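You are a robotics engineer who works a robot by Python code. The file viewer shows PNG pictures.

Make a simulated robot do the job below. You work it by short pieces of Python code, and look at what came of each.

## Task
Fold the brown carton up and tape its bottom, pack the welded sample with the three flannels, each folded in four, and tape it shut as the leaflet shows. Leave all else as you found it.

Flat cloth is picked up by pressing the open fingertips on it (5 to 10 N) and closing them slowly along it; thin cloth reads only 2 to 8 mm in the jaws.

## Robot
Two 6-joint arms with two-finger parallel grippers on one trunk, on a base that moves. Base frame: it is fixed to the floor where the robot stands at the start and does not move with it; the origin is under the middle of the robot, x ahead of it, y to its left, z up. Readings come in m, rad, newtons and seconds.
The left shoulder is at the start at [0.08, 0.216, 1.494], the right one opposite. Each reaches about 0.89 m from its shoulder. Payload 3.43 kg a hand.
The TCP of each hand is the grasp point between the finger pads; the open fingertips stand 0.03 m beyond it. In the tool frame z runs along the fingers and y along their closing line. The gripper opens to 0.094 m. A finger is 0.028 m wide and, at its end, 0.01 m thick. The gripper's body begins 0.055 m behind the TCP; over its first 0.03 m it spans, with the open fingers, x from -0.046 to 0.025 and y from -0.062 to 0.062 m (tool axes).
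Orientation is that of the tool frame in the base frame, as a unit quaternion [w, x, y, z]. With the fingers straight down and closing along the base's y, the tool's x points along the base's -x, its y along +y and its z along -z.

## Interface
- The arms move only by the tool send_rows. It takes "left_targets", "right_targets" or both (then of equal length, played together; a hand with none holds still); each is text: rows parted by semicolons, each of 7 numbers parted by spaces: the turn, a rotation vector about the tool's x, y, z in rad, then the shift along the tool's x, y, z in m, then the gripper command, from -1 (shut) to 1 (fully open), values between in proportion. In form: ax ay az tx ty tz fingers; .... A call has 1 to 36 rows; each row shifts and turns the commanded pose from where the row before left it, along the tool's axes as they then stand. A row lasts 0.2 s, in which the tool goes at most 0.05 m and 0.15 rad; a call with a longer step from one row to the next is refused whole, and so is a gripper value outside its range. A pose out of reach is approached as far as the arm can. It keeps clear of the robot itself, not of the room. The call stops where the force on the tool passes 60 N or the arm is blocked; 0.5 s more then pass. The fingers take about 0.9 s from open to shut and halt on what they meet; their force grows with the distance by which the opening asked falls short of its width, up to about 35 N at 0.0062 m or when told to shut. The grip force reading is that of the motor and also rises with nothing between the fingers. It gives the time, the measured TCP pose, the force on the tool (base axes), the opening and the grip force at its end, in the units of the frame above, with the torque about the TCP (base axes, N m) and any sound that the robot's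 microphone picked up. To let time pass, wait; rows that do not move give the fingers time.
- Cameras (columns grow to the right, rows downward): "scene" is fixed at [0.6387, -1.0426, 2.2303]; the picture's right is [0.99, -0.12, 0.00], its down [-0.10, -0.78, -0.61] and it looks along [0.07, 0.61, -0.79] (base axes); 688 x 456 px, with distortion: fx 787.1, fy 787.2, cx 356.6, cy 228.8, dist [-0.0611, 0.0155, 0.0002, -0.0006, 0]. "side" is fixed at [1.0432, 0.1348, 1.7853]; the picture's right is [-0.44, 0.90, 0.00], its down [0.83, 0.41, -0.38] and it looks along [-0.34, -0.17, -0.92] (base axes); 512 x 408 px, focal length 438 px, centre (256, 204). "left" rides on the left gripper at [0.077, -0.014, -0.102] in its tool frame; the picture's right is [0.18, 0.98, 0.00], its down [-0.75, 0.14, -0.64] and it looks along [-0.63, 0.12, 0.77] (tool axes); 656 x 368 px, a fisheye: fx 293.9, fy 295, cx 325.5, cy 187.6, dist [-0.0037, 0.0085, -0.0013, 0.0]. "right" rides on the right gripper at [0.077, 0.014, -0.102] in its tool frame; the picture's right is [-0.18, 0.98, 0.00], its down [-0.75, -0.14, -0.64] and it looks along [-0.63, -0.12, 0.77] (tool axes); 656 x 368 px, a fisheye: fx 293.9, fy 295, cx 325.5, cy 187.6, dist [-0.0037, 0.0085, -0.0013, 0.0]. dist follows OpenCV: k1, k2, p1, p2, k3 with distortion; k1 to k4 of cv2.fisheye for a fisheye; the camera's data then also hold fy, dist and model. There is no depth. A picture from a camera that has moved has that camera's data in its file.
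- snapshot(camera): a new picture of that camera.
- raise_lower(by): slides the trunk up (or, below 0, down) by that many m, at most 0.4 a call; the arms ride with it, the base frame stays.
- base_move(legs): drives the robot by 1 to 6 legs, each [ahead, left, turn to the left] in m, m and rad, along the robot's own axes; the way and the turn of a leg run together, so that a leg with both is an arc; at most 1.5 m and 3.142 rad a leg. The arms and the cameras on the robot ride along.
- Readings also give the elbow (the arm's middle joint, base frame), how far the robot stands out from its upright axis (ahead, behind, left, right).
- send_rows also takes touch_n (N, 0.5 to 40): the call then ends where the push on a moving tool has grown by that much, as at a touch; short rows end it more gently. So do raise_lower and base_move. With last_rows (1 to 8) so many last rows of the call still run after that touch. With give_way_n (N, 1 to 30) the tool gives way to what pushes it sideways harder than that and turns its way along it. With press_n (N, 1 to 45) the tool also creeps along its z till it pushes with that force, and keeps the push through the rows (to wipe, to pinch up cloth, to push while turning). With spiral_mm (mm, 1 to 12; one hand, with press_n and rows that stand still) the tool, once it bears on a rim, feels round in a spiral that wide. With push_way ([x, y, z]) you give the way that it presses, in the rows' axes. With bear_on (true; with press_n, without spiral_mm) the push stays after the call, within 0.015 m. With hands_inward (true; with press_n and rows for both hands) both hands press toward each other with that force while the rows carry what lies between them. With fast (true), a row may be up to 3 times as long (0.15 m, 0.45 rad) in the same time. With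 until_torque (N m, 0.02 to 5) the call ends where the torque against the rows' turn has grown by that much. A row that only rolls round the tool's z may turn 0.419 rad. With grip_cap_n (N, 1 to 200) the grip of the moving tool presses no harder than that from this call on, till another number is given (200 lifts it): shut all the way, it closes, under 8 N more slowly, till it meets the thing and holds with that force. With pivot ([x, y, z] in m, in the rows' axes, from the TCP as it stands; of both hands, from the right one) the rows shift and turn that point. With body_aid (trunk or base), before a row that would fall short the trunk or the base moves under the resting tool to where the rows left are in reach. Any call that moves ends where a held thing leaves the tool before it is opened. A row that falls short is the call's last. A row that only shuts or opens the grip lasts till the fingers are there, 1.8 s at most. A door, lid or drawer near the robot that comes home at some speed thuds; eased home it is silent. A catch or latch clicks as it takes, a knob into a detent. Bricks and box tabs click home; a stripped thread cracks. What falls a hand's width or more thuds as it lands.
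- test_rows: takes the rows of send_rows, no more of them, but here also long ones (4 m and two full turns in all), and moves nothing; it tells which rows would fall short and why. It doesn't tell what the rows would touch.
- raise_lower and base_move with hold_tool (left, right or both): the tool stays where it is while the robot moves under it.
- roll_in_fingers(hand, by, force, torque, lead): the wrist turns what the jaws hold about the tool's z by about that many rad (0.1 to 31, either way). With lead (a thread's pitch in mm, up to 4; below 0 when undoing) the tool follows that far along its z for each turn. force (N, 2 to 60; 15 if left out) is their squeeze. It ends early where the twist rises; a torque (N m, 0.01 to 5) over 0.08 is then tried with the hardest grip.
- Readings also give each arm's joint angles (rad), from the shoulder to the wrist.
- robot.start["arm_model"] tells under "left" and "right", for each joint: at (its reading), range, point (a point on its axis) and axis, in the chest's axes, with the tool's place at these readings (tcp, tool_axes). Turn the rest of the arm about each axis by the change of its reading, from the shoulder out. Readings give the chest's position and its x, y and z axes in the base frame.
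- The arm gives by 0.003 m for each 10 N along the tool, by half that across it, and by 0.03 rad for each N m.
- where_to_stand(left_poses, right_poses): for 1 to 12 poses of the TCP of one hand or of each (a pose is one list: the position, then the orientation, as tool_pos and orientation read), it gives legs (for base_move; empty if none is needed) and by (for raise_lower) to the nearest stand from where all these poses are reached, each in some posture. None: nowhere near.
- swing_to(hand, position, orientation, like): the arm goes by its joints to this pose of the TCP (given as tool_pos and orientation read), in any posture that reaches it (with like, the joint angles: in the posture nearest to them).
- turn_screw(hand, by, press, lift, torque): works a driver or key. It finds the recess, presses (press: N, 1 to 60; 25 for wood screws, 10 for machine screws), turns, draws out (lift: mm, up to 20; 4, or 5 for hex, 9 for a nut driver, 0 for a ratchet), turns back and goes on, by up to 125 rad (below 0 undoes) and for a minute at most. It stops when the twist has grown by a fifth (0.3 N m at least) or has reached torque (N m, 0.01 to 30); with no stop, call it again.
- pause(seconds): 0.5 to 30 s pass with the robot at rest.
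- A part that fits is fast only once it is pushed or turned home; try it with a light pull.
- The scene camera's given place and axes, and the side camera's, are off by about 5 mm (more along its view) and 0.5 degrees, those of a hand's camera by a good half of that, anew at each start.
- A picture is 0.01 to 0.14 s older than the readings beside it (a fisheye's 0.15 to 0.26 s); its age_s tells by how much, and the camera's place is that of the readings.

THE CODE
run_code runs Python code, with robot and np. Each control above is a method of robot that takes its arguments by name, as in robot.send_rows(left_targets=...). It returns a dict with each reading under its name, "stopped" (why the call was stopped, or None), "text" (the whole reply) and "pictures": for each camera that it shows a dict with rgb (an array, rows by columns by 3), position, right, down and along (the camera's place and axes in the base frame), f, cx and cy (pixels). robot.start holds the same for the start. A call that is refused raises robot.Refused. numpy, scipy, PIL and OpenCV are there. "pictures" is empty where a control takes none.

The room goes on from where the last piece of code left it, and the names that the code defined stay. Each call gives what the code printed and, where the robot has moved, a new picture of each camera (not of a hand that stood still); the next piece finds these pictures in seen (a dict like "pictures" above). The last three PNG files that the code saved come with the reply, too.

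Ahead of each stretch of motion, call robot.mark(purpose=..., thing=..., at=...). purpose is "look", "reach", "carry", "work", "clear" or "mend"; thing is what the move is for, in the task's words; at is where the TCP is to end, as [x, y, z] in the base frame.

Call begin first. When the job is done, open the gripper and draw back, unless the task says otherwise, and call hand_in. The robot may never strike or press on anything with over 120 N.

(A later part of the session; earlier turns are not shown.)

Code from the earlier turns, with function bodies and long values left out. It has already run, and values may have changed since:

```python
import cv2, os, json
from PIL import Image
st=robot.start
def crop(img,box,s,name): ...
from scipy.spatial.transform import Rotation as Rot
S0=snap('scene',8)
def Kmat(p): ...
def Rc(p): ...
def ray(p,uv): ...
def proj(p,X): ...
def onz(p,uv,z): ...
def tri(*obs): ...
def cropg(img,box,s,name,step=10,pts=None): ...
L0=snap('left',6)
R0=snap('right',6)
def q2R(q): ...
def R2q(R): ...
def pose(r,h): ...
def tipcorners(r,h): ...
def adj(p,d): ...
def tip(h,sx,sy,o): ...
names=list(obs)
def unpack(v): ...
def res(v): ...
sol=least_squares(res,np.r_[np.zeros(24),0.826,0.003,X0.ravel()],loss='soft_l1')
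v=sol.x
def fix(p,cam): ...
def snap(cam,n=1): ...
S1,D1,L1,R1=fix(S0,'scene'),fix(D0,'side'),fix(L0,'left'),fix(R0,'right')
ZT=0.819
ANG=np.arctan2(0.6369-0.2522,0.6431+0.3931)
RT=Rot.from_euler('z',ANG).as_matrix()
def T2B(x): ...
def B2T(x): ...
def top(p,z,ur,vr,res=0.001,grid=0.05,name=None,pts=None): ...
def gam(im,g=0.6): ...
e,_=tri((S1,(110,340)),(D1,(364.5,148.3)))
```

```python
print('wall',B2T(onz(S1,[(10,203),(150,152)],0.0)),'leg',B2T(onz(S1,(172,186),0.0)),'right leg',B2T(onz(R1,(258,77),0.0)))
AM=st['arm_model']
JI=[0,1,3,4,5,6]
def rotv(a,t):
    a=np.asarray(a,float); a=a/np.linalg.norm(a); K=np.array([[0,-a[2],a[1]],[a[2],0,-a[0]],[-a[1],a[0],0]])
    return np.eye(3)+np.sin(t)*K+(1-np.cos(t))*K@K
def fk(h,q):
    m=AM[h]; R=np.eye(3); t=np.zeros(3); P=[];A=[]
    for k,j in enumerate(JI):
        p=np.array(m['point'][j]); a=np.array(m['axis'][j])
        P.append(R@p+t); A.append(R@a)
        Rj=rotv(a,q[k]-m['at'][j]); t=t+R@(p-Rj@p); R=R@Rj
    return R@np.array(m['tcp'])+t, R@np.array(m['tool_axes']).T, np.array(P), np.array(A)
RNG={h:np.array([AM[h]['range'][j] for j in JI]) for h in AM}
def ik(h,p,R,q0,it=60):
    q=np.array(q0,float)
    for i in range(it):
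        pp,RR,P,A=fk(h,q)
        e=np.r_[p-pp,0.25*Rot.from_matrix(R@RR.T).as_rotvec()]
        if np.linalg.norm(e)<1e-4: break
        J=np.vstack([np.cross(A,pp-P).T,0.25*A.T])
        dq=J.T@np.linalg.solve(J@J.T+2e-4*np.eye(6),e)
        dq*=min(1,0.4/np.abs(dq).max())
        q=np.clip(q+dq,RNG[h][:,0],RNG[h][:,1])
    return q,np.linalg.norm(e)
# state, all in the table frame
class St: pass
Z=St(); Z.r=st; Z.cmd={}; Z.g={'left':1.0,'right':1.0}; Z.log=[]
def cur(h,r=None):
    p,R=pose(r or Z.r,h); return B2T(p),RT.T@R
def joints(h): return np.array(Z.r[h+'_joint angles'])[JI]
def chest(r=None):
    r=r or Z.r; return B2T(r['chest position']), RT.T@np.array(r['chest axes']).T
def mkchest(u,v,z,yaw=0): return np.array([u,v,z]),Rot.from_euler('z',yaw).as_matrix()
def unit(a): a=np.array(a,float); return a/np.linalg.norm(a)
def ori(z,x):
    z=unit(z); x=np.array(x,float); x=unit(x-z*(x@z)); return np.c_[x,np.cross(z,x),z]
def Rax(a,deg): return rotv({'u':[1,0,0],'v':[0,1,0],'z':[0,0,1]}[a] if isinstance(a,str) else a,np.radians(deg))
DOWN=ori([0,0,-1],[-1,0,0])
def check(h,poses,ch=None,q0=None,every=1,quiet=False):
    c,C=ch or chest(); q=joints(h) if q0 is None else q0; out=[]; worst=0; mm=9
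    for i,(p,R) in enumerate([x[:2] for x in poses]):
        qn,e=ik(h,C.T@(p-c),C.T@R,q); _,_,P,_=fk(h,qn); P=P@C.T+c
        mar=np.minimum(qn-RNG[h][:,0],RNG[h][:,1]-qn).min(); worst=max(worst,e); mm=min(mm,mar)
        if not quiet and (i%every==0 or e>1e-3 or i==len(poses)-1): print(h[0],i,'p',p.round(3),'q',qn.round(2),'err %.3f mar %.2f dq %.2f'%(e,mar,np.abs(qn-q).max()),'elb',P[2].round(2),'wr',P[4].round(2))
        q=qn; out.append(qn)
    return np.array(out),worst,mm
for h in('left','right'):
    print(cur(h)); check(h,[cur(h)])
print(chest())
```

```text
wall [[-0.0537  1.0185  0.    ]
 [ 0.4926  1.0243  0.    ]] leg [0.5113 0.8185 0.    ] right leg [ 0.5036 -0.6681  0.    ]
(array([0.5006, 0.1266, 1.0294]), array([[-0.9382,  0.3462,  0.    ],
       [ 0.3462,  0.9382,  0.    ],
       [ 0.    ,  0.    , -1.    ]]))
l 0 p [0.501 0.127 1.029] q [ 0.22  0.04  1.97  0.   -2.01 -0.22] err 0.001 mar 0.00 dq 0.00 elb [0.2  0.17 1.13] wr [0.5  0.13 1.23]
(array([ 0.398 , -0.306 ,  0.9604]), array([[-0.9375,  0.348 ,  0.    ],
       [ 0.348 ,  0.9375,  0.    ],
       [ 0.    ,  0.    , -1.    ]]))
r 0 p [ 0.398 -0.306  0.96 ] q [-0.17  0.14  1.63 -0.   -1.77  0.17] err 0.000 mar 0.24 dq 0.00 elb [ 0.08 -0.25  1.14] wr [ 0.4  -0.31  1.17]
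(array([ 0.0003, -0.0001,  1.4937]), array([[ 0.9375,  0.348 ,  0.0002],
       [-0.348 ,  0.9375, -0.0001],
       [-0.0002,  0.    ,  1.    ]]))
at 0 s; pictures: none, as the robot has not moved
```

```python
from scipy.interpolate import CubicSpline, PchipInterpolator
def rv(R): return Rot.from_matrix(R).as_rotvec()
def ex(w): return Rot.from_rotvec(w).as_matrix()
def start_of(h):
    p,R=Z.cmd.get(h) or cur(h); return (p,R,Z.g[h])
def dense(s,wps,blend=0.35,n=60):
    # polyline through the waypoints with rounded corners; returns dense poses
    W=[s]
    for w in wps:
        W.append((np.array(w[0],float) if w[0] is not None else W[-1][0], w[1] if len(w)>1 and w[1] is not None else W[-1][1], w[2] if len(w)>2 and w[2] is not None else W[-1][2]))
    def lerp(a,b,t): return (a[0]+(b[0]-a[0])*t, a[1]@ex(rv(a[1].T@b[1])*t), a[2]+(b[2]-a[2])*t)
    def L(a,b): return max(np.linalg.norm(a[0]-b[0]),np.linalg.norm(rv(a[1].T@b[1]))/3.3,1e-6)
    out=[W[0]]; last=W[0]
    for i in range(1,len(W)):
        if i<len(W)-1 and blend>0:
            l0,l1=L(W[i-1],W[i]),L(W[i],W[i+1]); d=blend*min(l0,l1)
            a=lerp(W[i],W[i-1],d/l0); b=lerp(W[i],W[i+1],d/l1)
            out+=[lerp(last,a,t) for t in np.linspace(0,1,n//3)[1:]]
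            out+=[lerp(lerp(a,W[i],t),lerp(W[i],b,t),t) for t in np.linspace(0,1,n//6)[1:]]; last=b
        else:
            out+=[lerp(last,W[i],t) for t in np.linspace(0,1,n//3)[1:]]; last=W[i]
    return out
def arclen(D,vs,ws):
    return np.r_[0,np.cumsum([max(np.linalg.norm(b[0]-a[0])/vs,np.linalg.norm(rv(a[1].T@b[1]))/ws,abs(b[2]-a[2])/0.5,1e-9) for a,b in zip(D[:-1],D[1:])])]
def profile(n):
    v=np.ones(n)
    if n>=6: v[0]=v[-1]=0.35; v[1]=v[-2]=0.75
    elif n>=3: v[0]=v[-1]=0.55
    return np.cumsum(v)/v.sum(), v.sum()
def sample(D,s,fr):
    out=[]
    for f in fr:
        x=f*s[-1]; i=min(max(np.searchsorted(s,x)-1,0),len(D)-2); t=(x-s[i])/(s[i+1]-s[i]); a,b=D[i],D[i+1]
        out.append((a[0]+(b[0]-a[0])*t,a[1]@ex(rv(a[1].T@b[1])*t),a[2]+(b[2]-a[2])*t))
    return out
def plan(left=None,right=None,vs=0.042,ws=0.135,blend=0.35,nmin=1,starts=None):
    H={h:w for h,w in(('left',left),('right',right)) if w}
    D={h:dense((starts or {}).get(h) or start_of(h),w,blend) for h,w in H.items()}; S={h:arclen(D[h],vs,ws) for h in H}
    need=max(s[-1] for s in S.values()); n=nmin
    while profile(n)[1]<need: n+=1
    return {h:sample(D[h],S[h],profile(n)[0]) for h in H}
def torows(s,P):
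    rows=[]; p,R=s[:2]
    for q,Q,g in P:
        rows.append(' '.join('%.5f'%x for x in np.r_[rv(R.T@Q),R.T@(q-p),np.clip(g,-1,1)])); p,R=q,Q
    return '; '.join(rows)
def report(r,hs=('left','right')):
    s='t=%.1f stopped=%s'%(r['time_s'],r['stopped'])
    for h in hs:
        p,R=cur(h,r); s+='\n %s p=%s F=%s T=%s gap=%.4f fg=%.1f q=%s'%(h[0],p.round(4),B2T(r[h+'_wrist_force']).round(1),B2T(r[h+'_torque']).round(2),r[h+'_finger_gap'],r[h+'_finger_force'],np.array(r[h+'_joint angles'])[JI].round(2))
        if h in Z.cmd: s+=' dev=%s %.3f'%(((p-Z.cmd[h][0])*1000).round(1),np.linalg.norm(rv(R.T@Z.cmd[h][1])))
    known=('time_s','left_','right_','trunk travel','robot x','stands out','chest ')
    extra=[l for l in r['text'].split('\n') if l.strip() and not l.startswith(known)]
    print(s+('\n '+' | '.join(extra) if extra else ''))
def run(P,quiet=False,**kw):
    n=len(next(iter(P.values()))); k=int(np.ceil(n/36)); cuts=np.linspace(0,n,k+1).round().astype(int)
    for a,b in zip(cuts[:-1],cuts[1:]):
        args={h+'_targets':torows(start_of(h),P[h][a:b]) for h in P}
        r=robot.send_rows(**args,**kw); Z.r=r; Z.log.append(r['text'])
        for h in P:
            Z.g[h]=P[h][b-1][2]
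            if r['stopped'] or any(x in kw for x in('press_n','give_way_n','body_aid')): Z.cmd.pop(h,None)
            else: Z.cmd[h]=P[h][b-1][:2]
        if r['stopped']: break
    if not quiet: report(r,tuple(P))
    return r
def test(P):
    n=len(next(iter(P.values()))); st_=int(np.ceil(n/36))
    args={h+'_targets':torows(start_of(h),P[h][::-1][::st_][::-1]) for h in P}
    print(robot.test_rows(**args)['text'])
def go(left=None,right=None,vs=0.042,ws=0.135,blend=0.35,nmin=1,**kw):
    P=plan(left,right,vs,ws,blend,nmin)
    for h in P:
        _,e,m=check(h,P[h],quiet=True)
        if e>0.004: print('WARNING model says',h,'falls short by',round(e,3))
    return run(P,**kw)
def mark(purpose,thing,at): robot.mark(purpose=purpose,thing=thing,at=[float(x) for x in T2B(at).round(4)])
def gcmd(w): return w/0.047-1
def basepose():
    x,y,a=Z.r['robot x, y, heading']; return B2T([x,y,0])[:2],a-ANG
def drive(u,v,yaw=0,**kw):
    p,a=basepose(); d=rotv([0,0,1],-a)[:2,:2]@(np.array([u,v])-p); th=yaw-a
    if abs(th)>1e-3: d=np.linalg.solve(np.array([[np.sin(th),np.cos(th)-1],[1-np.cos(th),np.sin(th)]])/th,d)
    r=robot.base_move(legs=[[float(d[0]),float(d[1]),float(th)]],**kw); Z.r=r; Z.cmd={}; report(r); print('base',basepose(),chest()[0]); return r
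def trunk(by,**kw):
    r=robot.raise_lower(by=float(by),**kw); Z.r=r; Z.cmd={}; report(r); print('chest',chest()[0]); return r
def tipat(tip,R,off=(0,0,0.03)): return np.array(tip,float)-R@np.array(off,float)
RL=ori([0,0,-1],[0,1,0]); RR=ori([0,0,-1],[0,-1,0])
for bu in (0.08,0.12):
    ch=mkchest(bu,-0.17,1.4937); print('base u',bu)
    check('left',[(tipat([.622,.03,.82],RL),RL),(tipat([.622,.03,.83],Rax('u',-35)@RL),Rax('u',-35)@RL)],ch)
    check('right',[(tipat([.622,-.244-.18*np.cos(t)-.014,.82+.18*np.sin(t)],RR),RR) for t in np.radians([0,30,60,100])],ch)
    for h,vv in(('left',0.0155),('right',-0.244)):
        check(h,[(np.array(p),Rax('v',-a)@DOWN) for p,a in(([.51,vv,.93],100),([.51,vv,1.0],80),([.56,vv,1.09],45),([.66,vv,1.1],20),([.66,vv,1.08],10))],ch,q0=np.array([0,0,1.5,0,0.5,0]))
```

```text
base u 0.08
l 0 p [0.622 0.03  0.85 ] q [-0.03  0.36  0.96  0.   -1.32 -1.54] err 0.000 mar 0.68 dq 1.32 elb [0.32 0.04 1.17] wr [0.62 0.03 1.06]
l 1 p [0.622 0.047 0.855] q [ 0.25  0.51  0.61  0.61 -1.34 -2.03] err 0.000 mar 0.58 dq 0.61 elb [0.36 0.1  1.19] wr [0.62 0.16 1.02]
r 0 p [ 0.622 -0.438  0.85 ] q [ 0.11  0.37  0.94 -0.   -1.32 -1.68] err 0.000 mar 0.69 dq 1.85 elb [ 0.33 -0.4   1.17] wr [ 0.62 -0.44  1.06]
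r 1 p [ 0.622 -0.414  0.94 ] q [ 0.06  0.3   1.34 -0.   -1.64 -1.63] err 0.000 mar 0.36 dq 0.39 elb [ 0.3  -0.39  1.16] wr [ 0.62 -0.41  1.15]
r 2 p [ 0.622 -0.348  1.006] q [-0.08  0.32  1.53 -0.   -1.84 -1.49] err 0.000 mar 0.16 dq 0.20 elb [ 0.31 -0.37  1.16] wr [ 0.62 -0.35  1.21]
r 3 p [ 0.622 -0.227  1.027] q [-0.33  0.4   1.47 -0.   -1.87 -1.24] err 0.000 mar 0.14 dq 0.25 elb [ 0.32 -0.33  1.17] wr [ 0.62 -0.23  1.23]
l 0 p [0.51  0.016 0.93 ] q [-0.2  -0.27  1.1   0.25  0.93 -0.19] err 0.000 mar 0.89 dq 0.43 elb [0.1  0.06 1.13] wr [0.31 0.02 0.89]
l 1 p [0.51  0.016 1.   ] q [-0.2  -0.51  1.8   1.09  0.22 -1.05] err 0.000 mar 0.65 dq 0.86 elb [0.02 0.07 1.16] wr [0.31 0.02 1.04]
l 2 p [0.56  0.016 1.09 ] q [-0.12 -0.23  2.25  2.86  1.24 -3.  ] err 0.058 mar 0.00 dq 1.95 elb [0.11 0.05 1.13] wr [0.41 0.01 1.24]
l 3 p [0.66  0.016 1.1  ] q [-0.07  0.29  1.85  2.86  1.78 -3.  ] err 0.086 mar 0.00 dq 0.54 elb [0.3  0.04 1.16] wr [0.58 0.01 1.3 ]
l 4 p [0.66  0.016 1.08 ] q [-0.07  0.36  1.7   2.86  1.88 -3.  ] err 0.091 mar 0.00 dq 0.15 elb [0.32 0.03 1.17] wr [0.62 0.01 1.29]
r 0 p [ 0.51  -0.244  0.93 ] q [-0.76 -0.13  0.99  0.85  1.13 -0.62] err 0.000 mar 0.88 dq 0.85 elb [ 0.15 -0.39  1.13] wr [ 0.31 -0.24  0.89]
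r 1 p [ 0.51  -0.244  1.   ] q [-0.76 -0.37  1.71  1.59  0.75 -1.43] err 0.000 mar 0.78 dq 0.81 elb [ 0.09 -0.45  1.14] wr [ 0.31 -0.24  1.04]
r 2 p [ 0.56  -0.244  1.09 ] q [-0.51 -0.13  2.15  2.78  1.32 -2.67] err 0.000 mar 0.08 dq 1.25 elb [ 0.15 -0.39  1.13] wr [ 0.42 -0.24  1.24]
r 3 p [ 0.66  -0.244  1.1  ] q [-0.32  0.35  1.75  2.86  1.77 -2.86] err 0.054 mar 0.00 dq 0.48 elb [ 0.31 -0.34  1.17] wr [ 0.59 -0.24  1.3 ]
r 4 p [ 0.66  -0.244  1.08 ] q [-0.3   0.42  1.61  2.86  1.86 -2.86] err 0.072 mar 0.00 dq 0.15 elb [ 0.33 -0.33  1.18] wr [ 0.62 -0.24  1.29]
base u 0.12
l 0 p [0.622 0.03  0.85 ] q [-0.04  0.22  1.16  0.   -1.39 -1.53] err 0.000 mar 0.62 dq 1.31 elb [0.32 0.04 1.15] wr [0.62 0.03 1.06]
l 1 p [0.622 0.047 0.855] q [ 0.28  0.33  0.91  0.59 -1.45 -1.99] err 0.000 mar 0.56 dq 0.59 elb [0.35 0.09 1.16] wr [0.62 0.16 1.02]
r 0 p [ 0.622 -0.438  0.85 ] q [ 0.12  0.23  1.15 -0.   -1.39 -1.69] err 0.000 mar 0.62 dq 1.86 elb [ 0.32 -0.4   1.15] wr [ 0.62 -0.44  1.06]
r 1 p [ 0.622 -0.414  0.94 ] q [ 0.07  0.19  1.5  -0.   -1.69 -1.64] err 0.000 mar 0.32 dq 0.35 elb [ 0.3  -0.39  1.14] wr [ 0.62 -0.41  1.15]
r 2 p [ 0.622 -0.348  1.006] q [-0.09  0.21  1.68 -0.   -1.89 -1.48] err 0.000 mar 0.12 dq 0.20 elb [ 0.31 -0.38  1.15] wr [ 0.62 -0.35  1.21]
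r 3 p [ 0.622 -0.227  1.027] q [-0.36  0.29  1.63 -0.   -1.92 -1.21] err 0.000 mar 0.08 dq 0.27 elb [ 0.33 -0.34  1.16] wr [ 0.62 -0.23  1.23]
l 0 p [0.51  0.016 0.93 ] q [-0.27 -0.35  1.16  0.33  0.97 -0.24] err 0.000 mar 0.80 dq 0.47 elb [0.11 0.07 1.14] wr [0.31 0.02 0.89]
l 1 p [0.51  0.016 1.   ] q [-0.27 -0.6   1.84  1.06  0.31 -0.99] err 0.000 mar 0.55 dq 0.76 elb [0.03 0.09 1.17] wr [0.31 0.02 1.04]
l 2 p [0.56  0.016 1.09 ] q [-0.14 -0.35  2.34  2.86  1.22 -3.  ] err 0.054 mar 0.00 dq 2.01 elb [0.11 0.06 1.14] wr [0.41 0.01 1.24]
l 3 p [0.66  0.016 1.1  ] q [-0.08  0.19  1.99  2.86  1.83 -3.  ] err 0.085 mar 0.00 dq 0.61 elb [0.3  0.04 1.15] wr [0.58 0.01 1.3 ]
l 4 p [0.66  0.016 1.08 ] q [-0.07  0.26  1.85  2.86  1.93 -3.  ] err 0.090 mar 0.00 dq 0.14 elb [0.33 0.04 1.15] wr [0.62 0.01 1.29]
r 0 p [ 0.51  -0.244  0.93 ] q [-0.92 -0.2   1.05  0.98  1.23 -0.69] err 0.000 mar 0.78 dq 0.98 elb [ 0.18 -0.41  1.13] wr [ 0.31 -0.24  0.89]
r 1 p [ 0.51  -0.244  1.   ] q [-0.92 -0.44  1.76  1.6   0.9  -1.39] err 0.000 mar 0.71 dq 0.71 elb [ 0.13 -0.48  1.15] wr [ 0.31 -0.24  1.04]
r 2 p [ 0.56  -0.244  1.09 ] q [-0.58 -0.23  2.24  2.73  1.34 -2.61] err 0.000 mar 0.13 dq 1.22 elb [ 0.16 -0.41  1.13] wr [ 0.42 -0.24  1.24]
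r 3 p [ 0.66  -0.244  1.1  ] q [-0.35  0.26  1.89  2.86  1.82 -2.84] err 0.050 mar 0.00 dq 0.48 elb [ 0.32 -0.34  1.15] wr [ 0.59 -0.24  1.29]
r 4 p [ 0.66  -0.244  1.08 ] q [-0.32  0.32  1.76  2.86  1.92 -2.84] err 0.069 mar 0.00 dq 0.13 elb [ 0.34 -0.34  1.16] wr [ 0.62 -0.24  1.29]
at 0 s; pictures: none, as the robot has not moved
```

```python
mark('reach','brown carton',[0.58,-0.318,0.96])
drive(0.10,-0.17,0)
```

```text
t=2.4 stopped=None
 l p=[0.5286 0.1163 1.0295] F=[-0.7  0.1 -1.3] T=[ 0.09 -0.26  0.02] gap=0.0941 fg=0.0 q=[ 0.22  0.04  1.97  0.   -2.01 -0.22]
 r p=[ 0.5753 -0.3257  0.9595] F=[-0.8  0.3 -0.2] T=[ 0.19 -0.21  0.09] gap=0.0941 fg=0.1 q=[-0.17  0.14  1.63  0.   -1.77  0.17]
base (array([ 0.0982, -0.169 ]), np.float64(-0.02148807037291789)) [ 0.0989 -0.1694  1.4937]
at 2 s; pictures: scene, right, left, side
```

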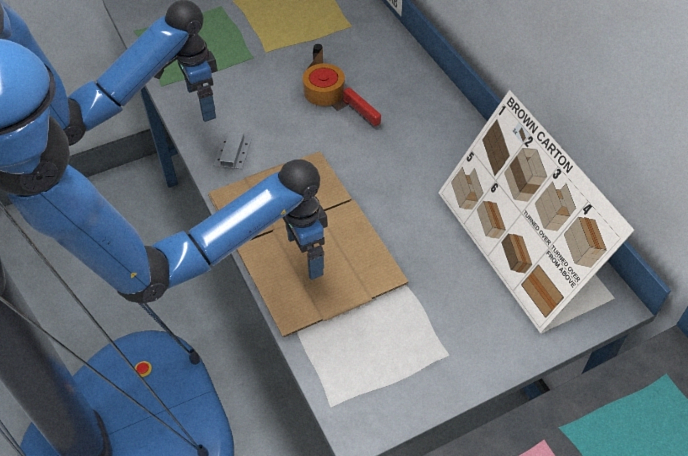

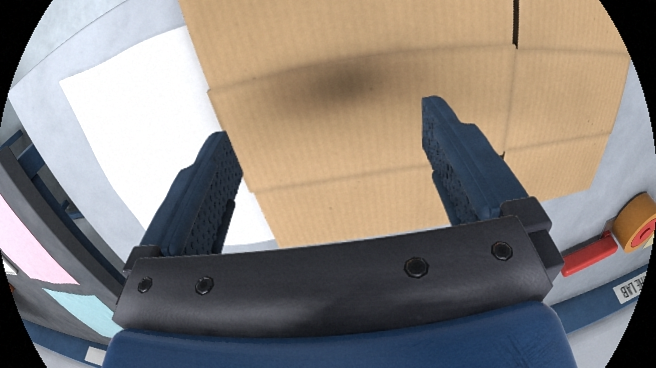

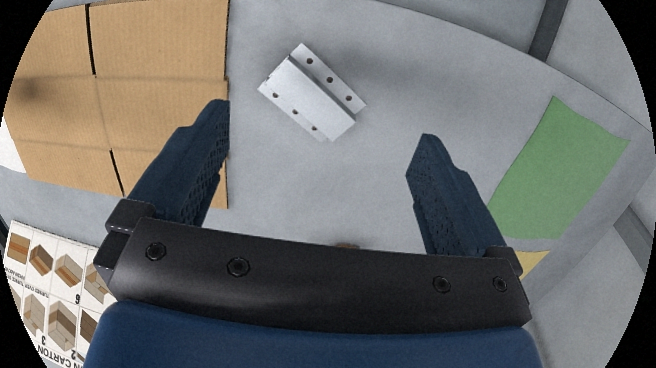

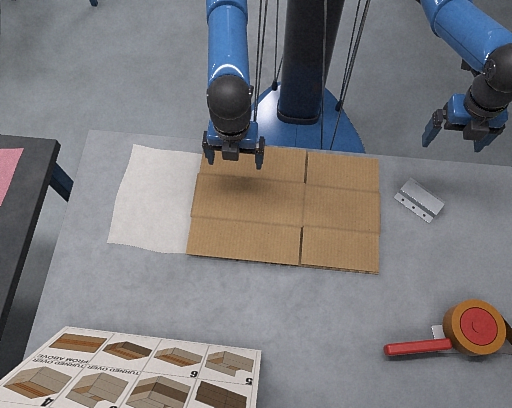

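```python
L2=snap('left',3); R2=snap('right',3); D2=snap('side',3)
XP={n:x for n,x in zip(names,sol.x[26:].reshape(-1,3))}
A=np.array(list(XP.values()))
cropg(L2['rgb'],(0,0,400,240),3.5,'a.png',20,proj(L2,A))
cropg(R2['rgb'],(40,0,656,260),2.5,'b.png',20,proj(R2,A))
cropg(D2['rgb'],(190,90,512,180),5,'c.png',10,proj(D2,np.r_[tipcorners(Z.r,'right'),tipcorners(Z.r,'left')]))
```

```text
at 2 s; pictures: a.png, b.png, c.png
```

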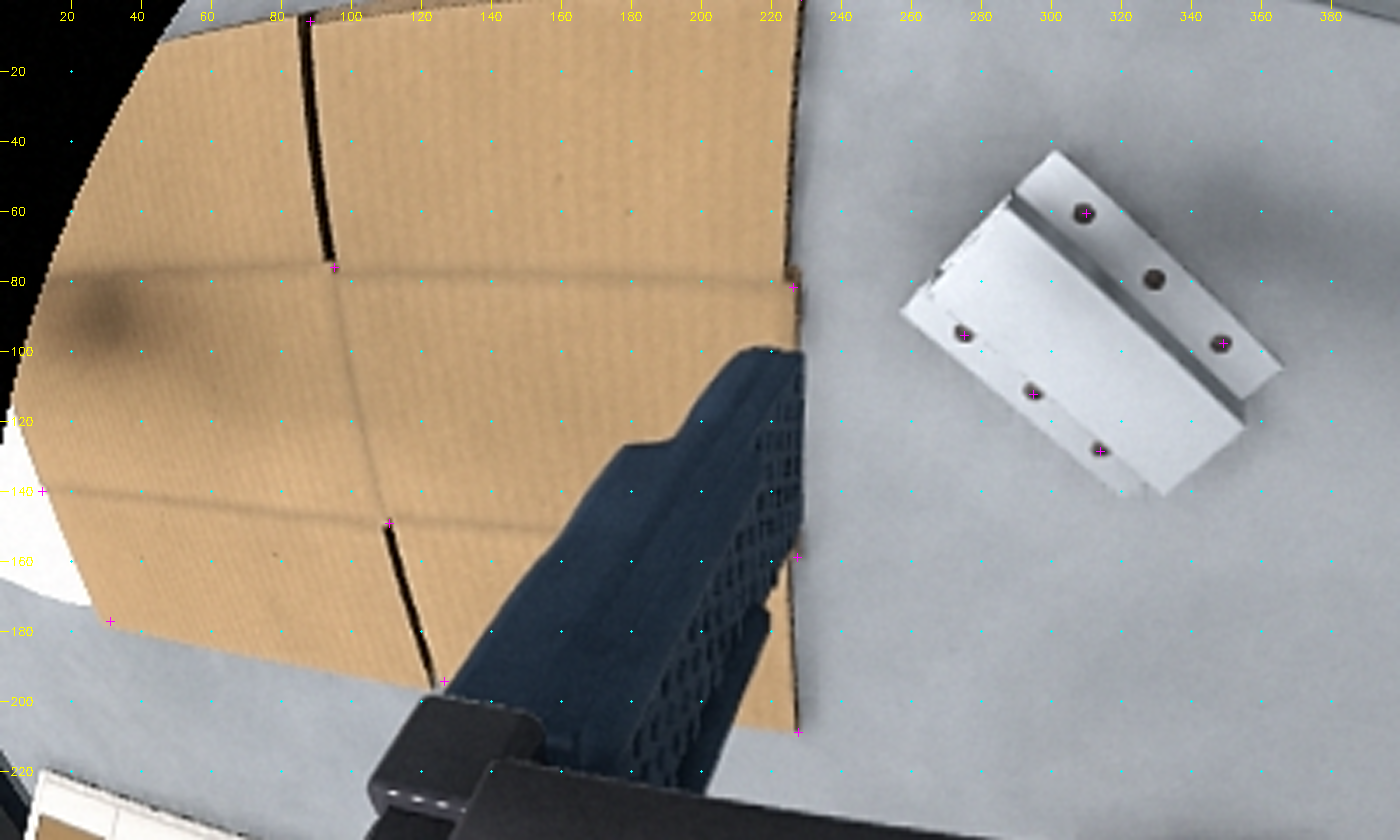

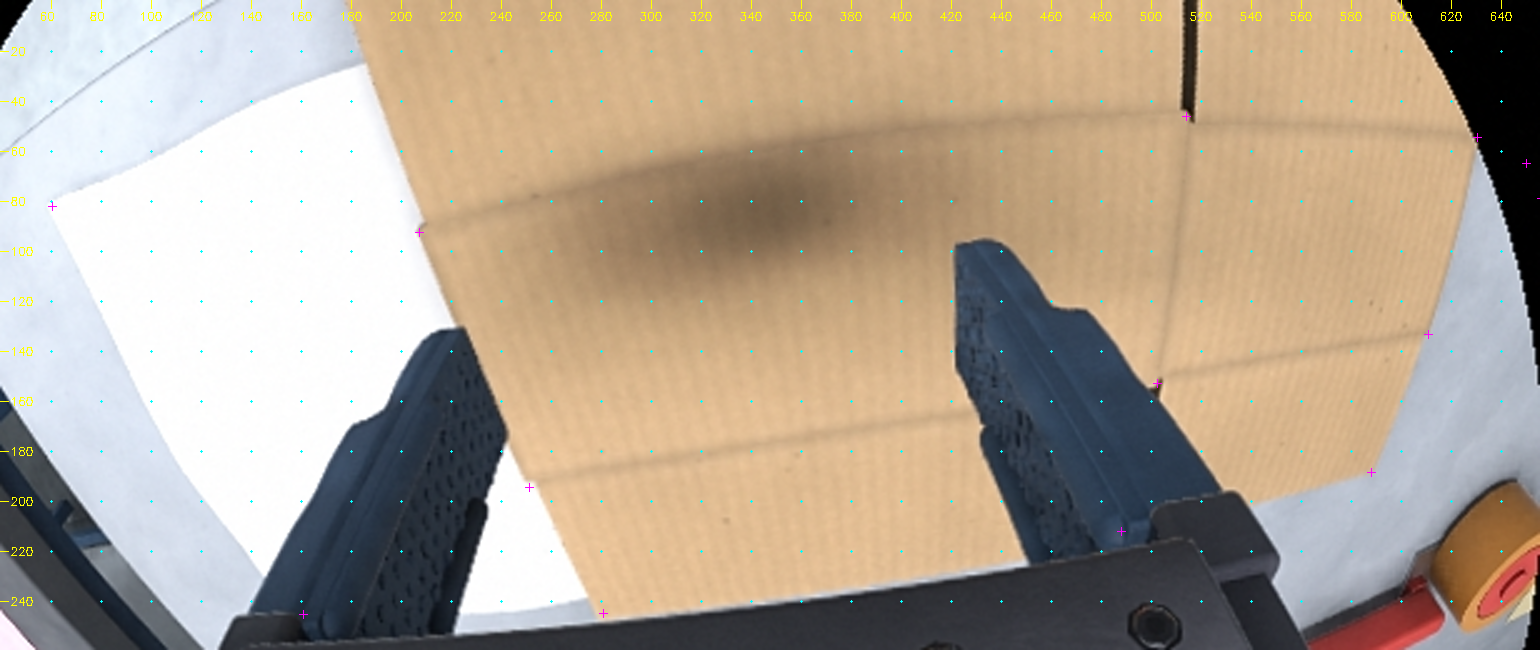

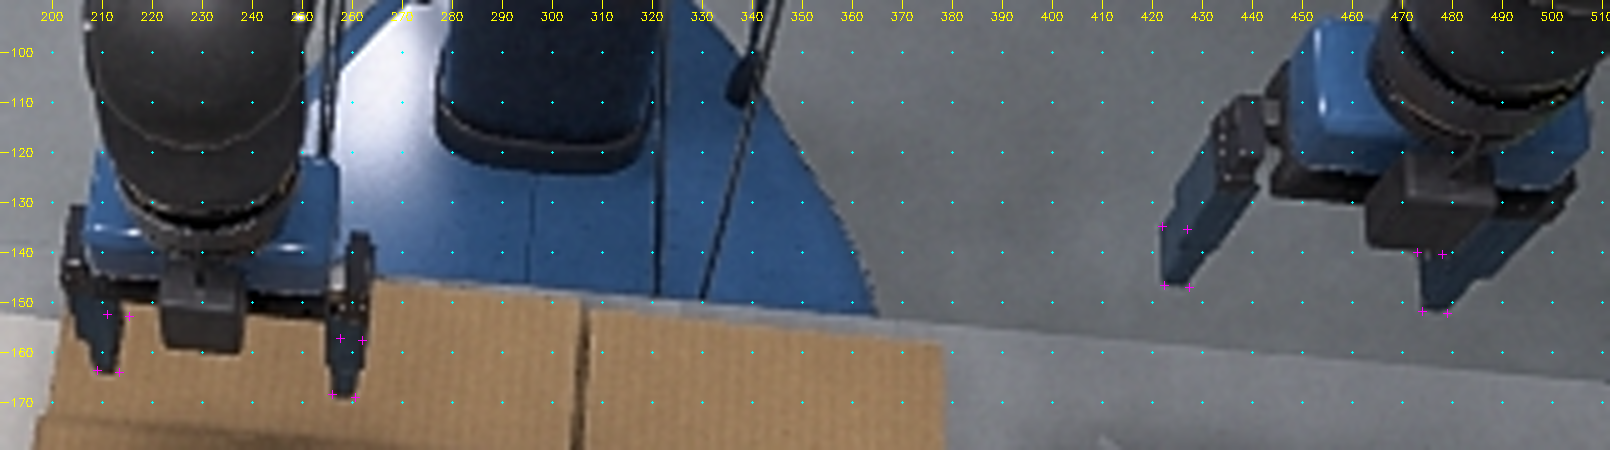

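```python
RL=ori([0,0,-1],[0,-1,0]); RR=ori([0,0,-1],[0,1,0])
UC=0.622; g=gcmd(0.046)
pl=tipat([UC,0.0325,0.834],RL); pr=tipat([UC,-0.442,0.838],RR)
mark('reach','brown carton',pr)
P=plan(left=[(pl+[0,0.003,0.05],RL,g),(pl,RL,g)],right=[(pr+[0,0,0.04],RR,g),(pr,RR,g)])
for h in P: check(h,P[h],every=6)
run(P)
L3=snap('left',3); R3=snap('right',3)
cropg(L3['rgb'],(130,0,530,240),3.5,'a.png',20,proj(L3,A))
cropg(R3['rgb'],(130,0,530,240),3.5,'b.png',20,proj(R3,A))
```

```text
l 0 p [0.531 0.114 1.026] q [ 0.21  0.04  1.96 -0.   -2.   -0.17] err 0.000 mar 0.01 dq 0.05 elb [0.23 0.06 1.13] wr [0.53 0.11 1.23]
l 6 p [0.575 0.076 0.972] q [ 0.1   0.11  1.7  -0.   -1.81  0.7 ] err 0.000 mar 0.20 dq 0.15 elb [0.26 0.05 1.14] wr [0.58 0.08 1.18]
l 12 p [0.621 0.036 0.909] q [-0.    0.24  1.33  0.   -1.57  1.58] err 0.000 mar 0.44 dq 0.14 elb [0.3  0.04 1.15] wr [0.62 0.04 1.11]
l 14 p [0.622 0.032 0.864] q [-0.01  0.27  1.15  0.   -1.42  1.6 ] err 0.000 mar 0.59 dq 0.06 elb [0.31 0.04 1.15] wr [0.62 0.03 1.07]
r 0 p [ 0.577 -0.329  0.958] q [-0.16  0.14  1.62  0.   -1.76  0.2 ] err 0.000 mar 0.25 dq 0.03 elb [ 0.26 -0.37  1.14] wr [ 0.58 -0.33  1.16]
r 6 p [ 0.598 -0.383  0.934] q [-0.02  0.19  1.48  0.   -1.67  0.79] err 0.000 mar 0.34 dq 0.10 elb [ 0.28 -0.39  1.14] wr [ 0.6  -0.38  1.14]
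r 12 p [ 0.621 -0.44   0.909] q [ 0.1   0.27  1.29 -0.   -1.56  1.42] err 0.000 mar 0.45 dq 0.11 elb [ 0.31 -0.4   1.15] wr [ 0.62 -0.44  1.11]
r 14 p [ 0.622 -0.442  0.868] q [ 0.11  0.3   1.12 -0.   -1.42  1.45] err 0.000 mar 0.59 dq 0.06 elb [ 0.32 -0.4   1.16] wr [ 0.62 -0.44  1.07]
t=5.8 stopped=None
 l p=[0.6214 0.0335 0.8638] F=[-0.2 -1.2 -0.1] T=[0.26 0.   0.07] gap=0.0462 fg=0.1 q=[-0.01  0.27  1.15  0.   -1.42  1.6 ] dev=[-0.6  1.  -0.2] 0.005
 r p=[ 0.6216 -0.4411  0.8687] F=[-1.2  0.5  1.5] T=[ 0.11 -0.08  0.01] gap=0.0467 fg=0.1 q=[ 0.11  0.3   1.12  0.   -1.42  1.44] dev=[-0.4  0.9  0.7] 0.000
 left joints allow a turn about the tool's z of: [4.538, -1.396] | right joints allow a turn about the tool's z of: [1.571, -4.363]
at 6 s; pictures: scene, right, left, side, a.png, b.png
```

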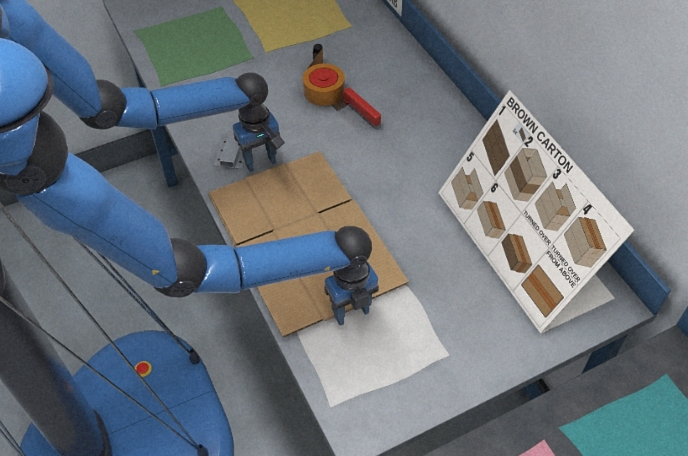

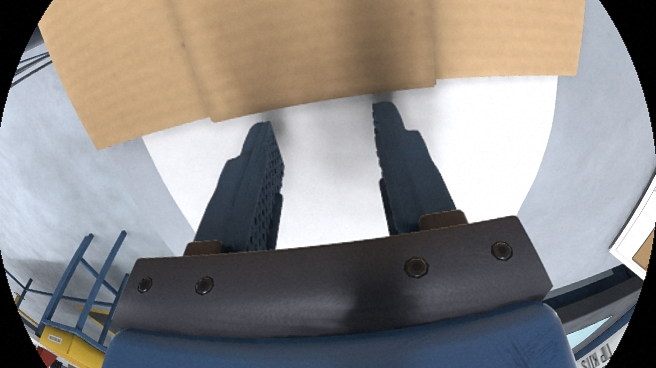

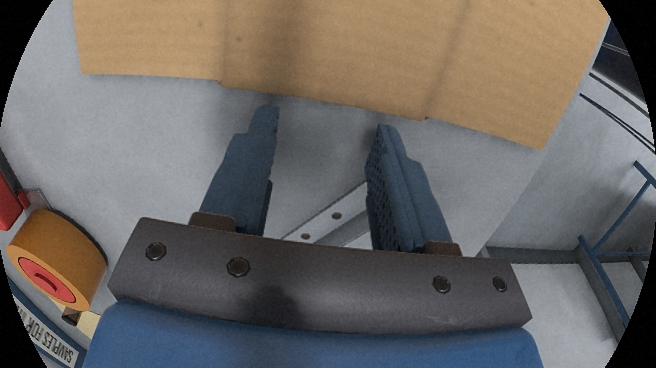

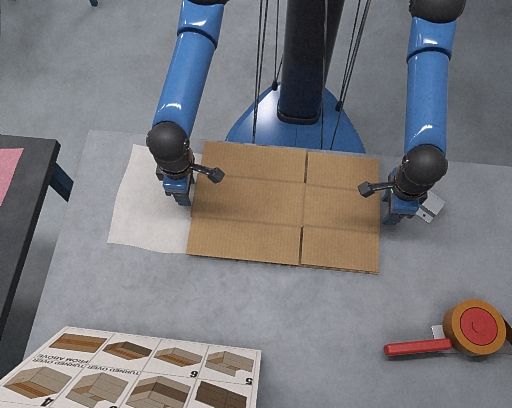

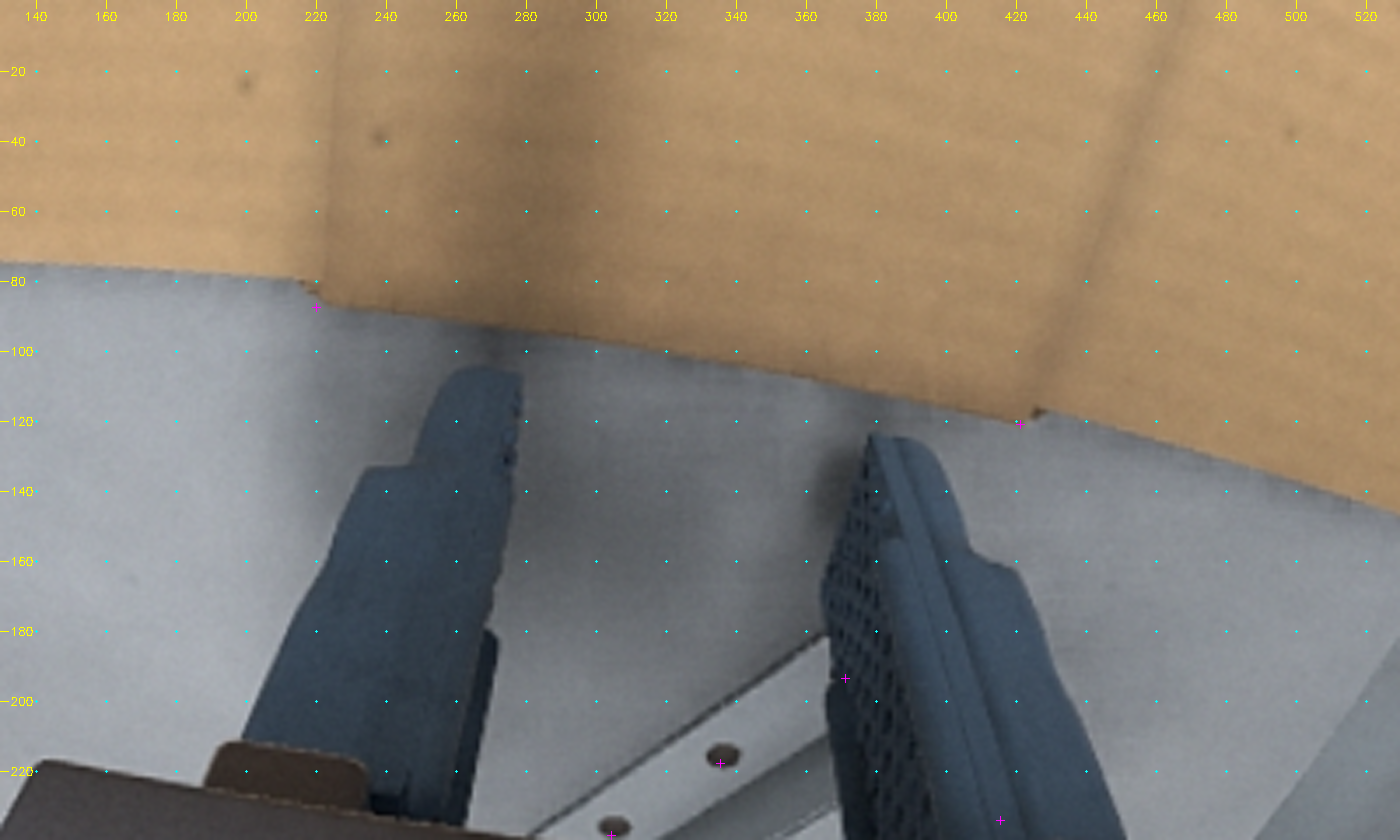

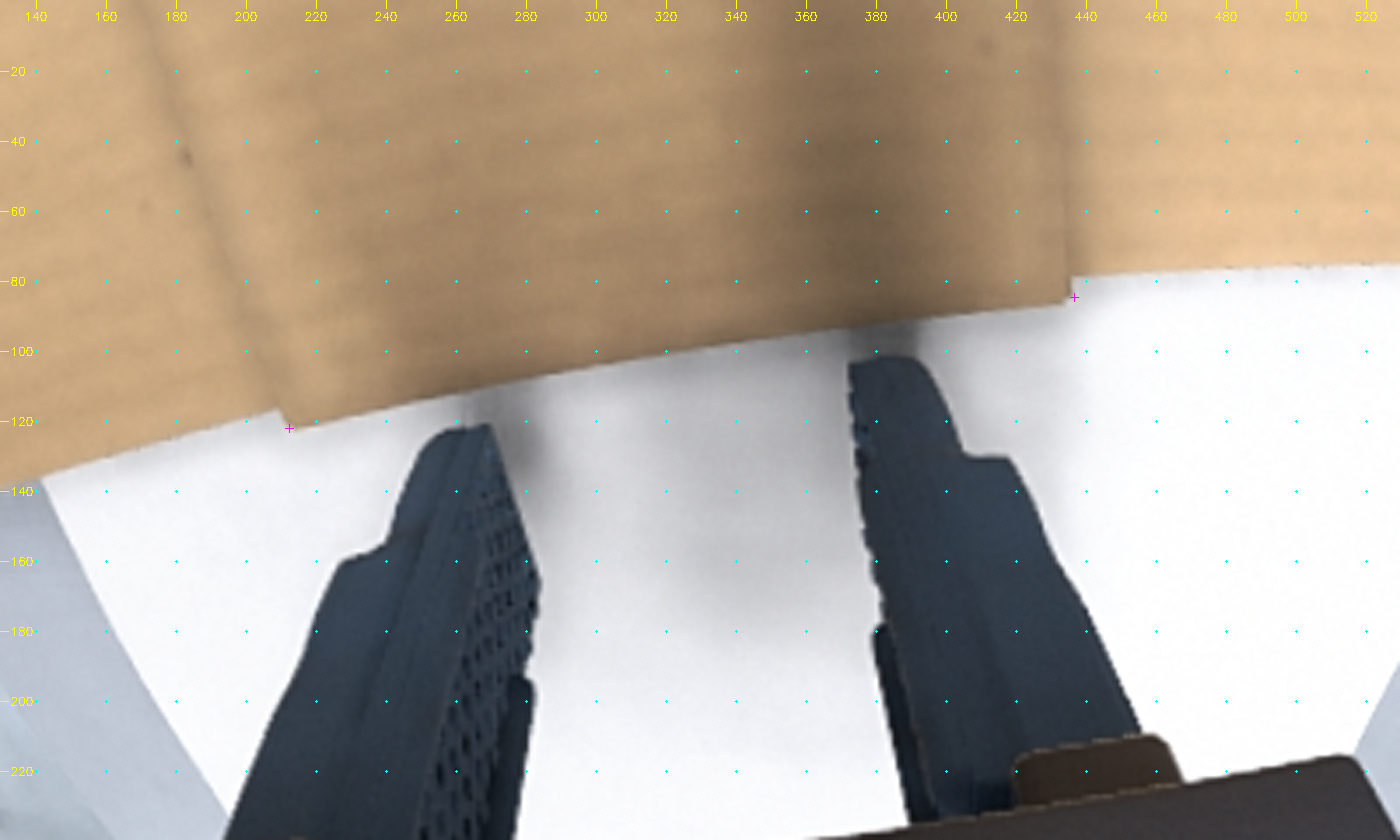

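```python
L3=snap('left',8)
cropg(gam(L3['rgb'],0.7),(0,160,130,368),6,'a.png',10)
Z.cmd={}
go(left=[(tipat([UC,0.0325,0.814],RL),RL)],right=[(tipat([UC,-0.442,0.824],RR),RR)],vs=0.005,touch_n=5)
```

```text
t=7.4 stopped=stopped in row 5 (left hand): the force on the tool changed by as much as was asked; the commanded pose now lies on the row's line, as far along as the tool got
 l p=[0.6222 0.0329 0.8498] F=[ 0.7 -0.7  1.1] T=[0.1  0.07 0.14] gap=0.0462 fg=0.0 q=[-0.01  0.29  1.08  0.   -1.36  1.6 ]
 r p=[ 0.6219 -0.4421  0.8569] F=[-1.3  1.2  0.3] T=[-0.08 -0.15  0.18] gap=0.0467 fg=0.1 q=[ 0.11  0.31  1.06  0.   -1.37  1.44]
 left joints allow a turn about the tool's z of: [4.538, -1.396] | right joints allow a turn about the tool's z of: [1.571, -4.363] | stopped in row 5 (left hand): the force on the tool changed by as much as was asked; the commanded pose now lies on the row's line, as far along as the tool got
at 7 s; pictures: scene, right, left, side, a.png
```

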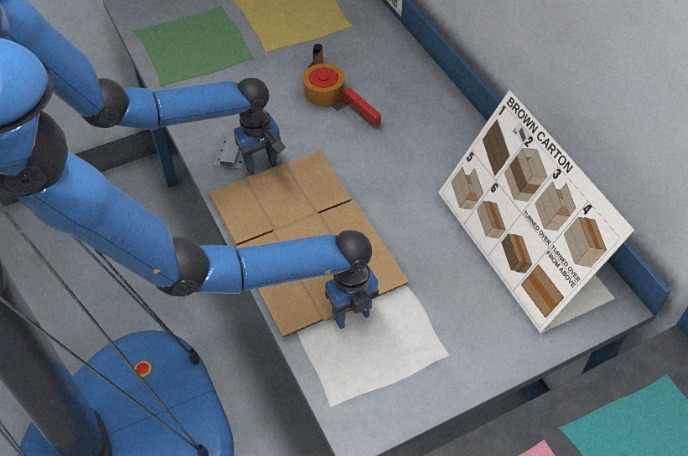

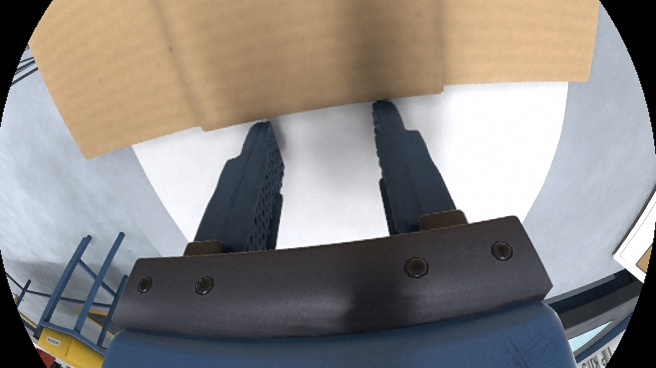

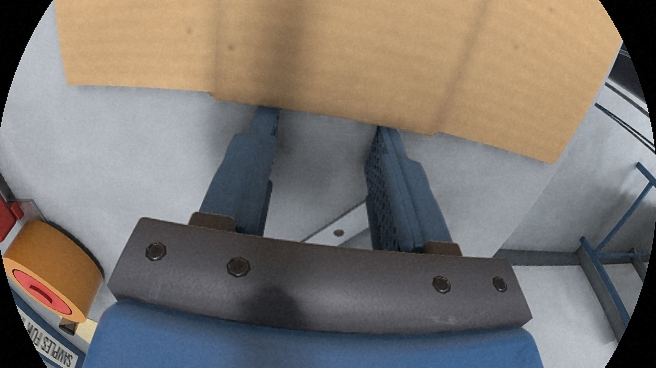

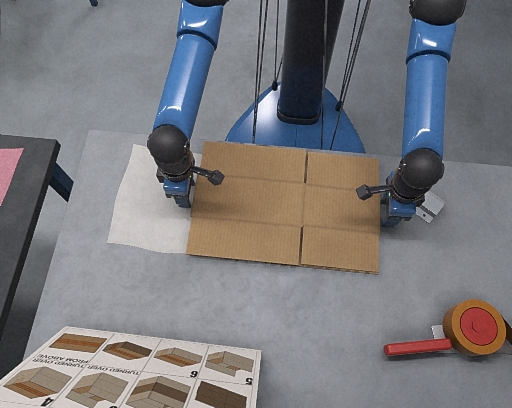

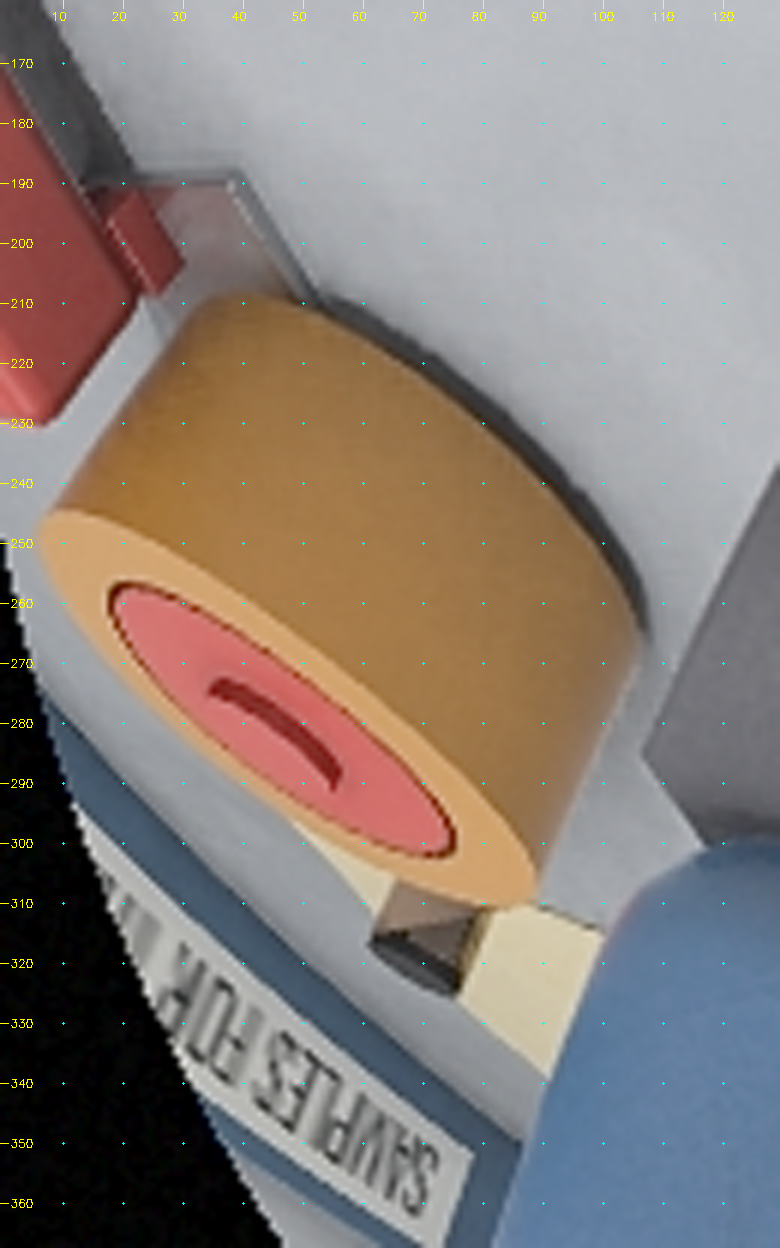

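```python
ZT=0.8198
mark('work','brown carton',tipat([UC,-0.26,0.99],RR))
r=go(left=[(tipat([UC,0.0285,0.8201],RL),RL)],right=[(tipat([UC,-0.4355,0.8255],RR),RR)],vs=0.003)
```

```text
t=8.3 stopped=None
 l p=[0.6213 0.0295 0.8505] F=[0.6 4.6 2.1] T=[0.16 0.09 0.03] gap=0.0462 fg=0.1 q=[-0.02  0.28  1.09 -0.01 -1.36  1.62] dev=[-0.7  1.   0.4] 0.010
 r p=[ 0.6221 -0.4376  0.8562] F=[-0.5 -5.7  0.8] T=[-0.09 -0.13  0.23] gap=0.0467 fg=0.0 q=[ 0.1   0.31  1.06 -0.   -1.37  1.46] dev=[ 0.1 -2.1  0.7] 0.006
 left joints allow a turn about the tool's z of: [4.538, -1.396] | right joints allow a turn about the tool's z of: [1.396, -4.363]
at 8 s; pictures: scene, right, left, side
```

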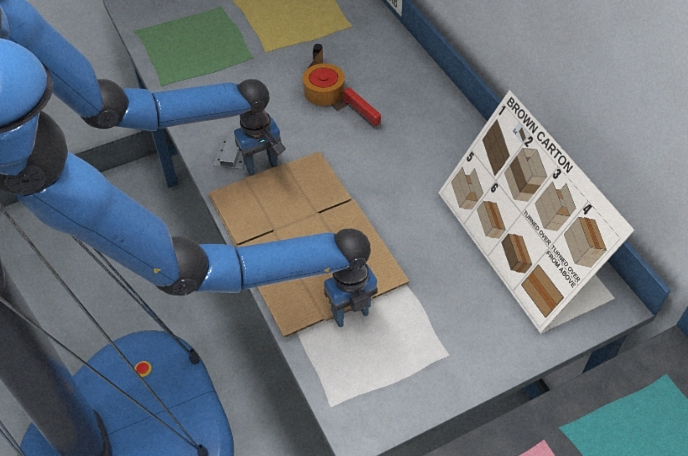

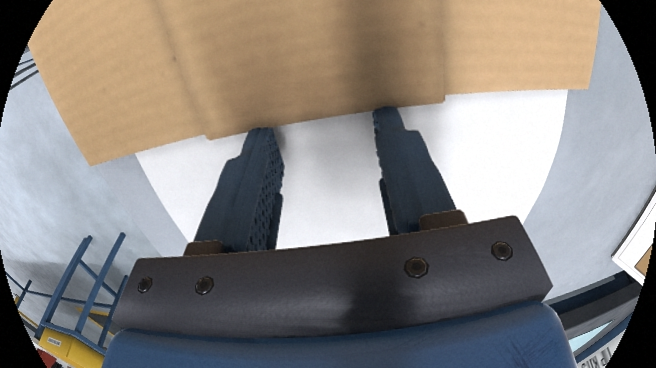

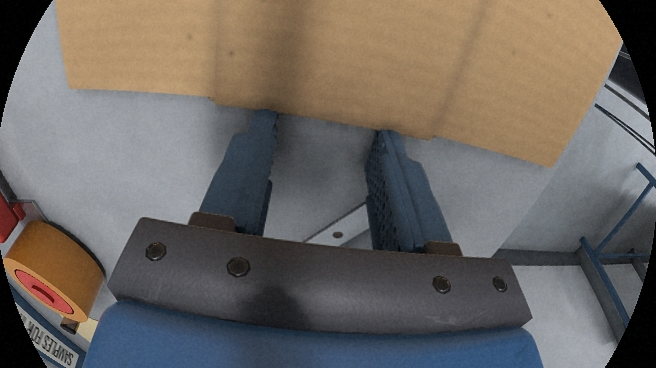

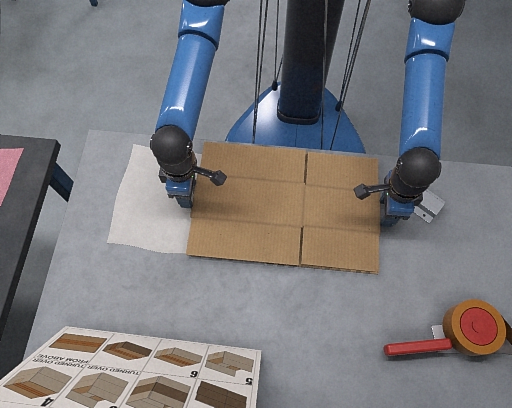

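```python
def rtip(th,comp,dv=0):
    t=np.radians(th); t0=np.radians(2)
    return np.array([UC,-0.4385+comp+dv+0.18*(np.cos(t0)-np.cos(t)),0.8255+0.18*(np.sin(t)-np.sin(t0))])
r=go(right=[(tipat(rtip(2,0.0075),RR),RR)]+[(tipat(rtip(a,0.0075),RR),RR) for a in(6,9,12)],vs=0.006)
report(r)
```

```text
t=10.3 stopped=None
 r p=[ 0.622  -0.4324  0.8873] F=[ -1.2 -15.1  -0.7] T=[-0.38 -0.19  0.14] gap=0.0467 fg=0.0 q=[ 0.08  0.28  1.2  -0.02 -1.48  1.48] dev=[-0.  -5.2  0.7] 0.019
 right joints allow a turn about the tool's z of: [1.396, -4.363]
t=10.3 stopped=None
 l p=[0.6214 0.0322 0.8507] F=[ 0.4 14.2  1.8] T=[ 0.53 -0.03 -0.01] gap=0.0462 fg=0.1 q=[-0.02  0.28  1.09 -0.02 -1.36  1.62] dev=[-0.6  3.7  0.6] 0.023
 r p=[ 0.622  -0.4324  0.8873] F=[ -1.2 -15.1  -0.7] T=[-0.38 -0.19  0.14] gap=0.0467 fg=0.0 q=[ 0.08  0.28  1.2  -0.02 -1.48  1.48] dev=[-0.  -5.2  0.7] 0.019
 right joints allow a turn about the tool's z of: [1.396, -4.363]
at 10 s; pictures: scene, right, side
```

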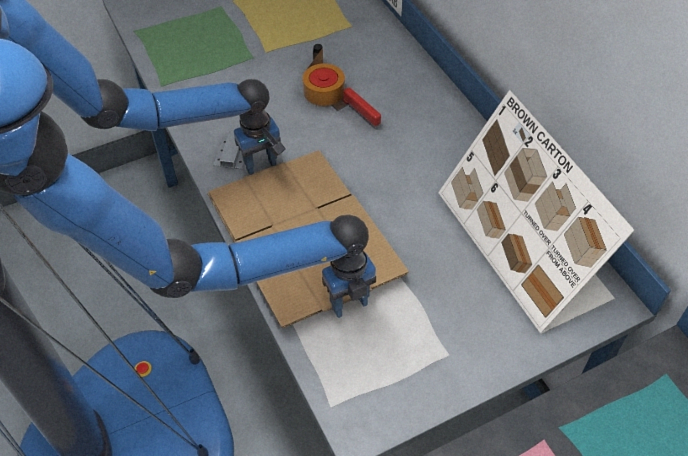

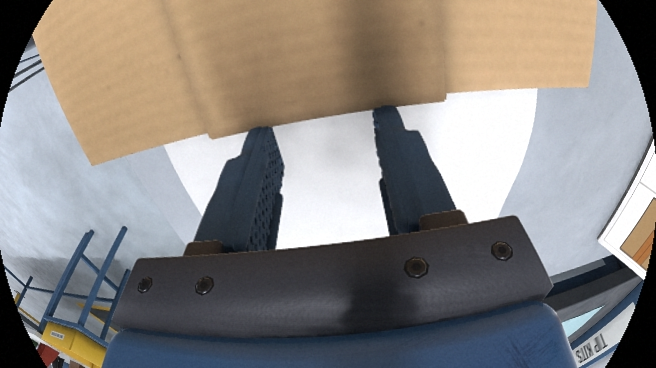

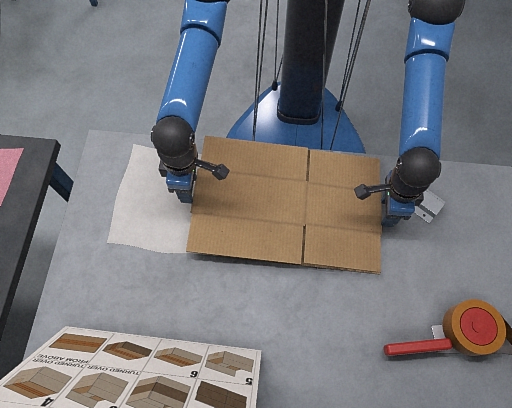

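```python
S=snap('scene',4); D=snap('side',4); Lc=snap('left',2)
cropg(S['rgb'],(200,140,420,340),5,'a.png',10)
cropg(D['rgb'],(180,130,390,285),6,'b.png',10)
```

```text
at 10 s; pictures: a.png, b.png
```

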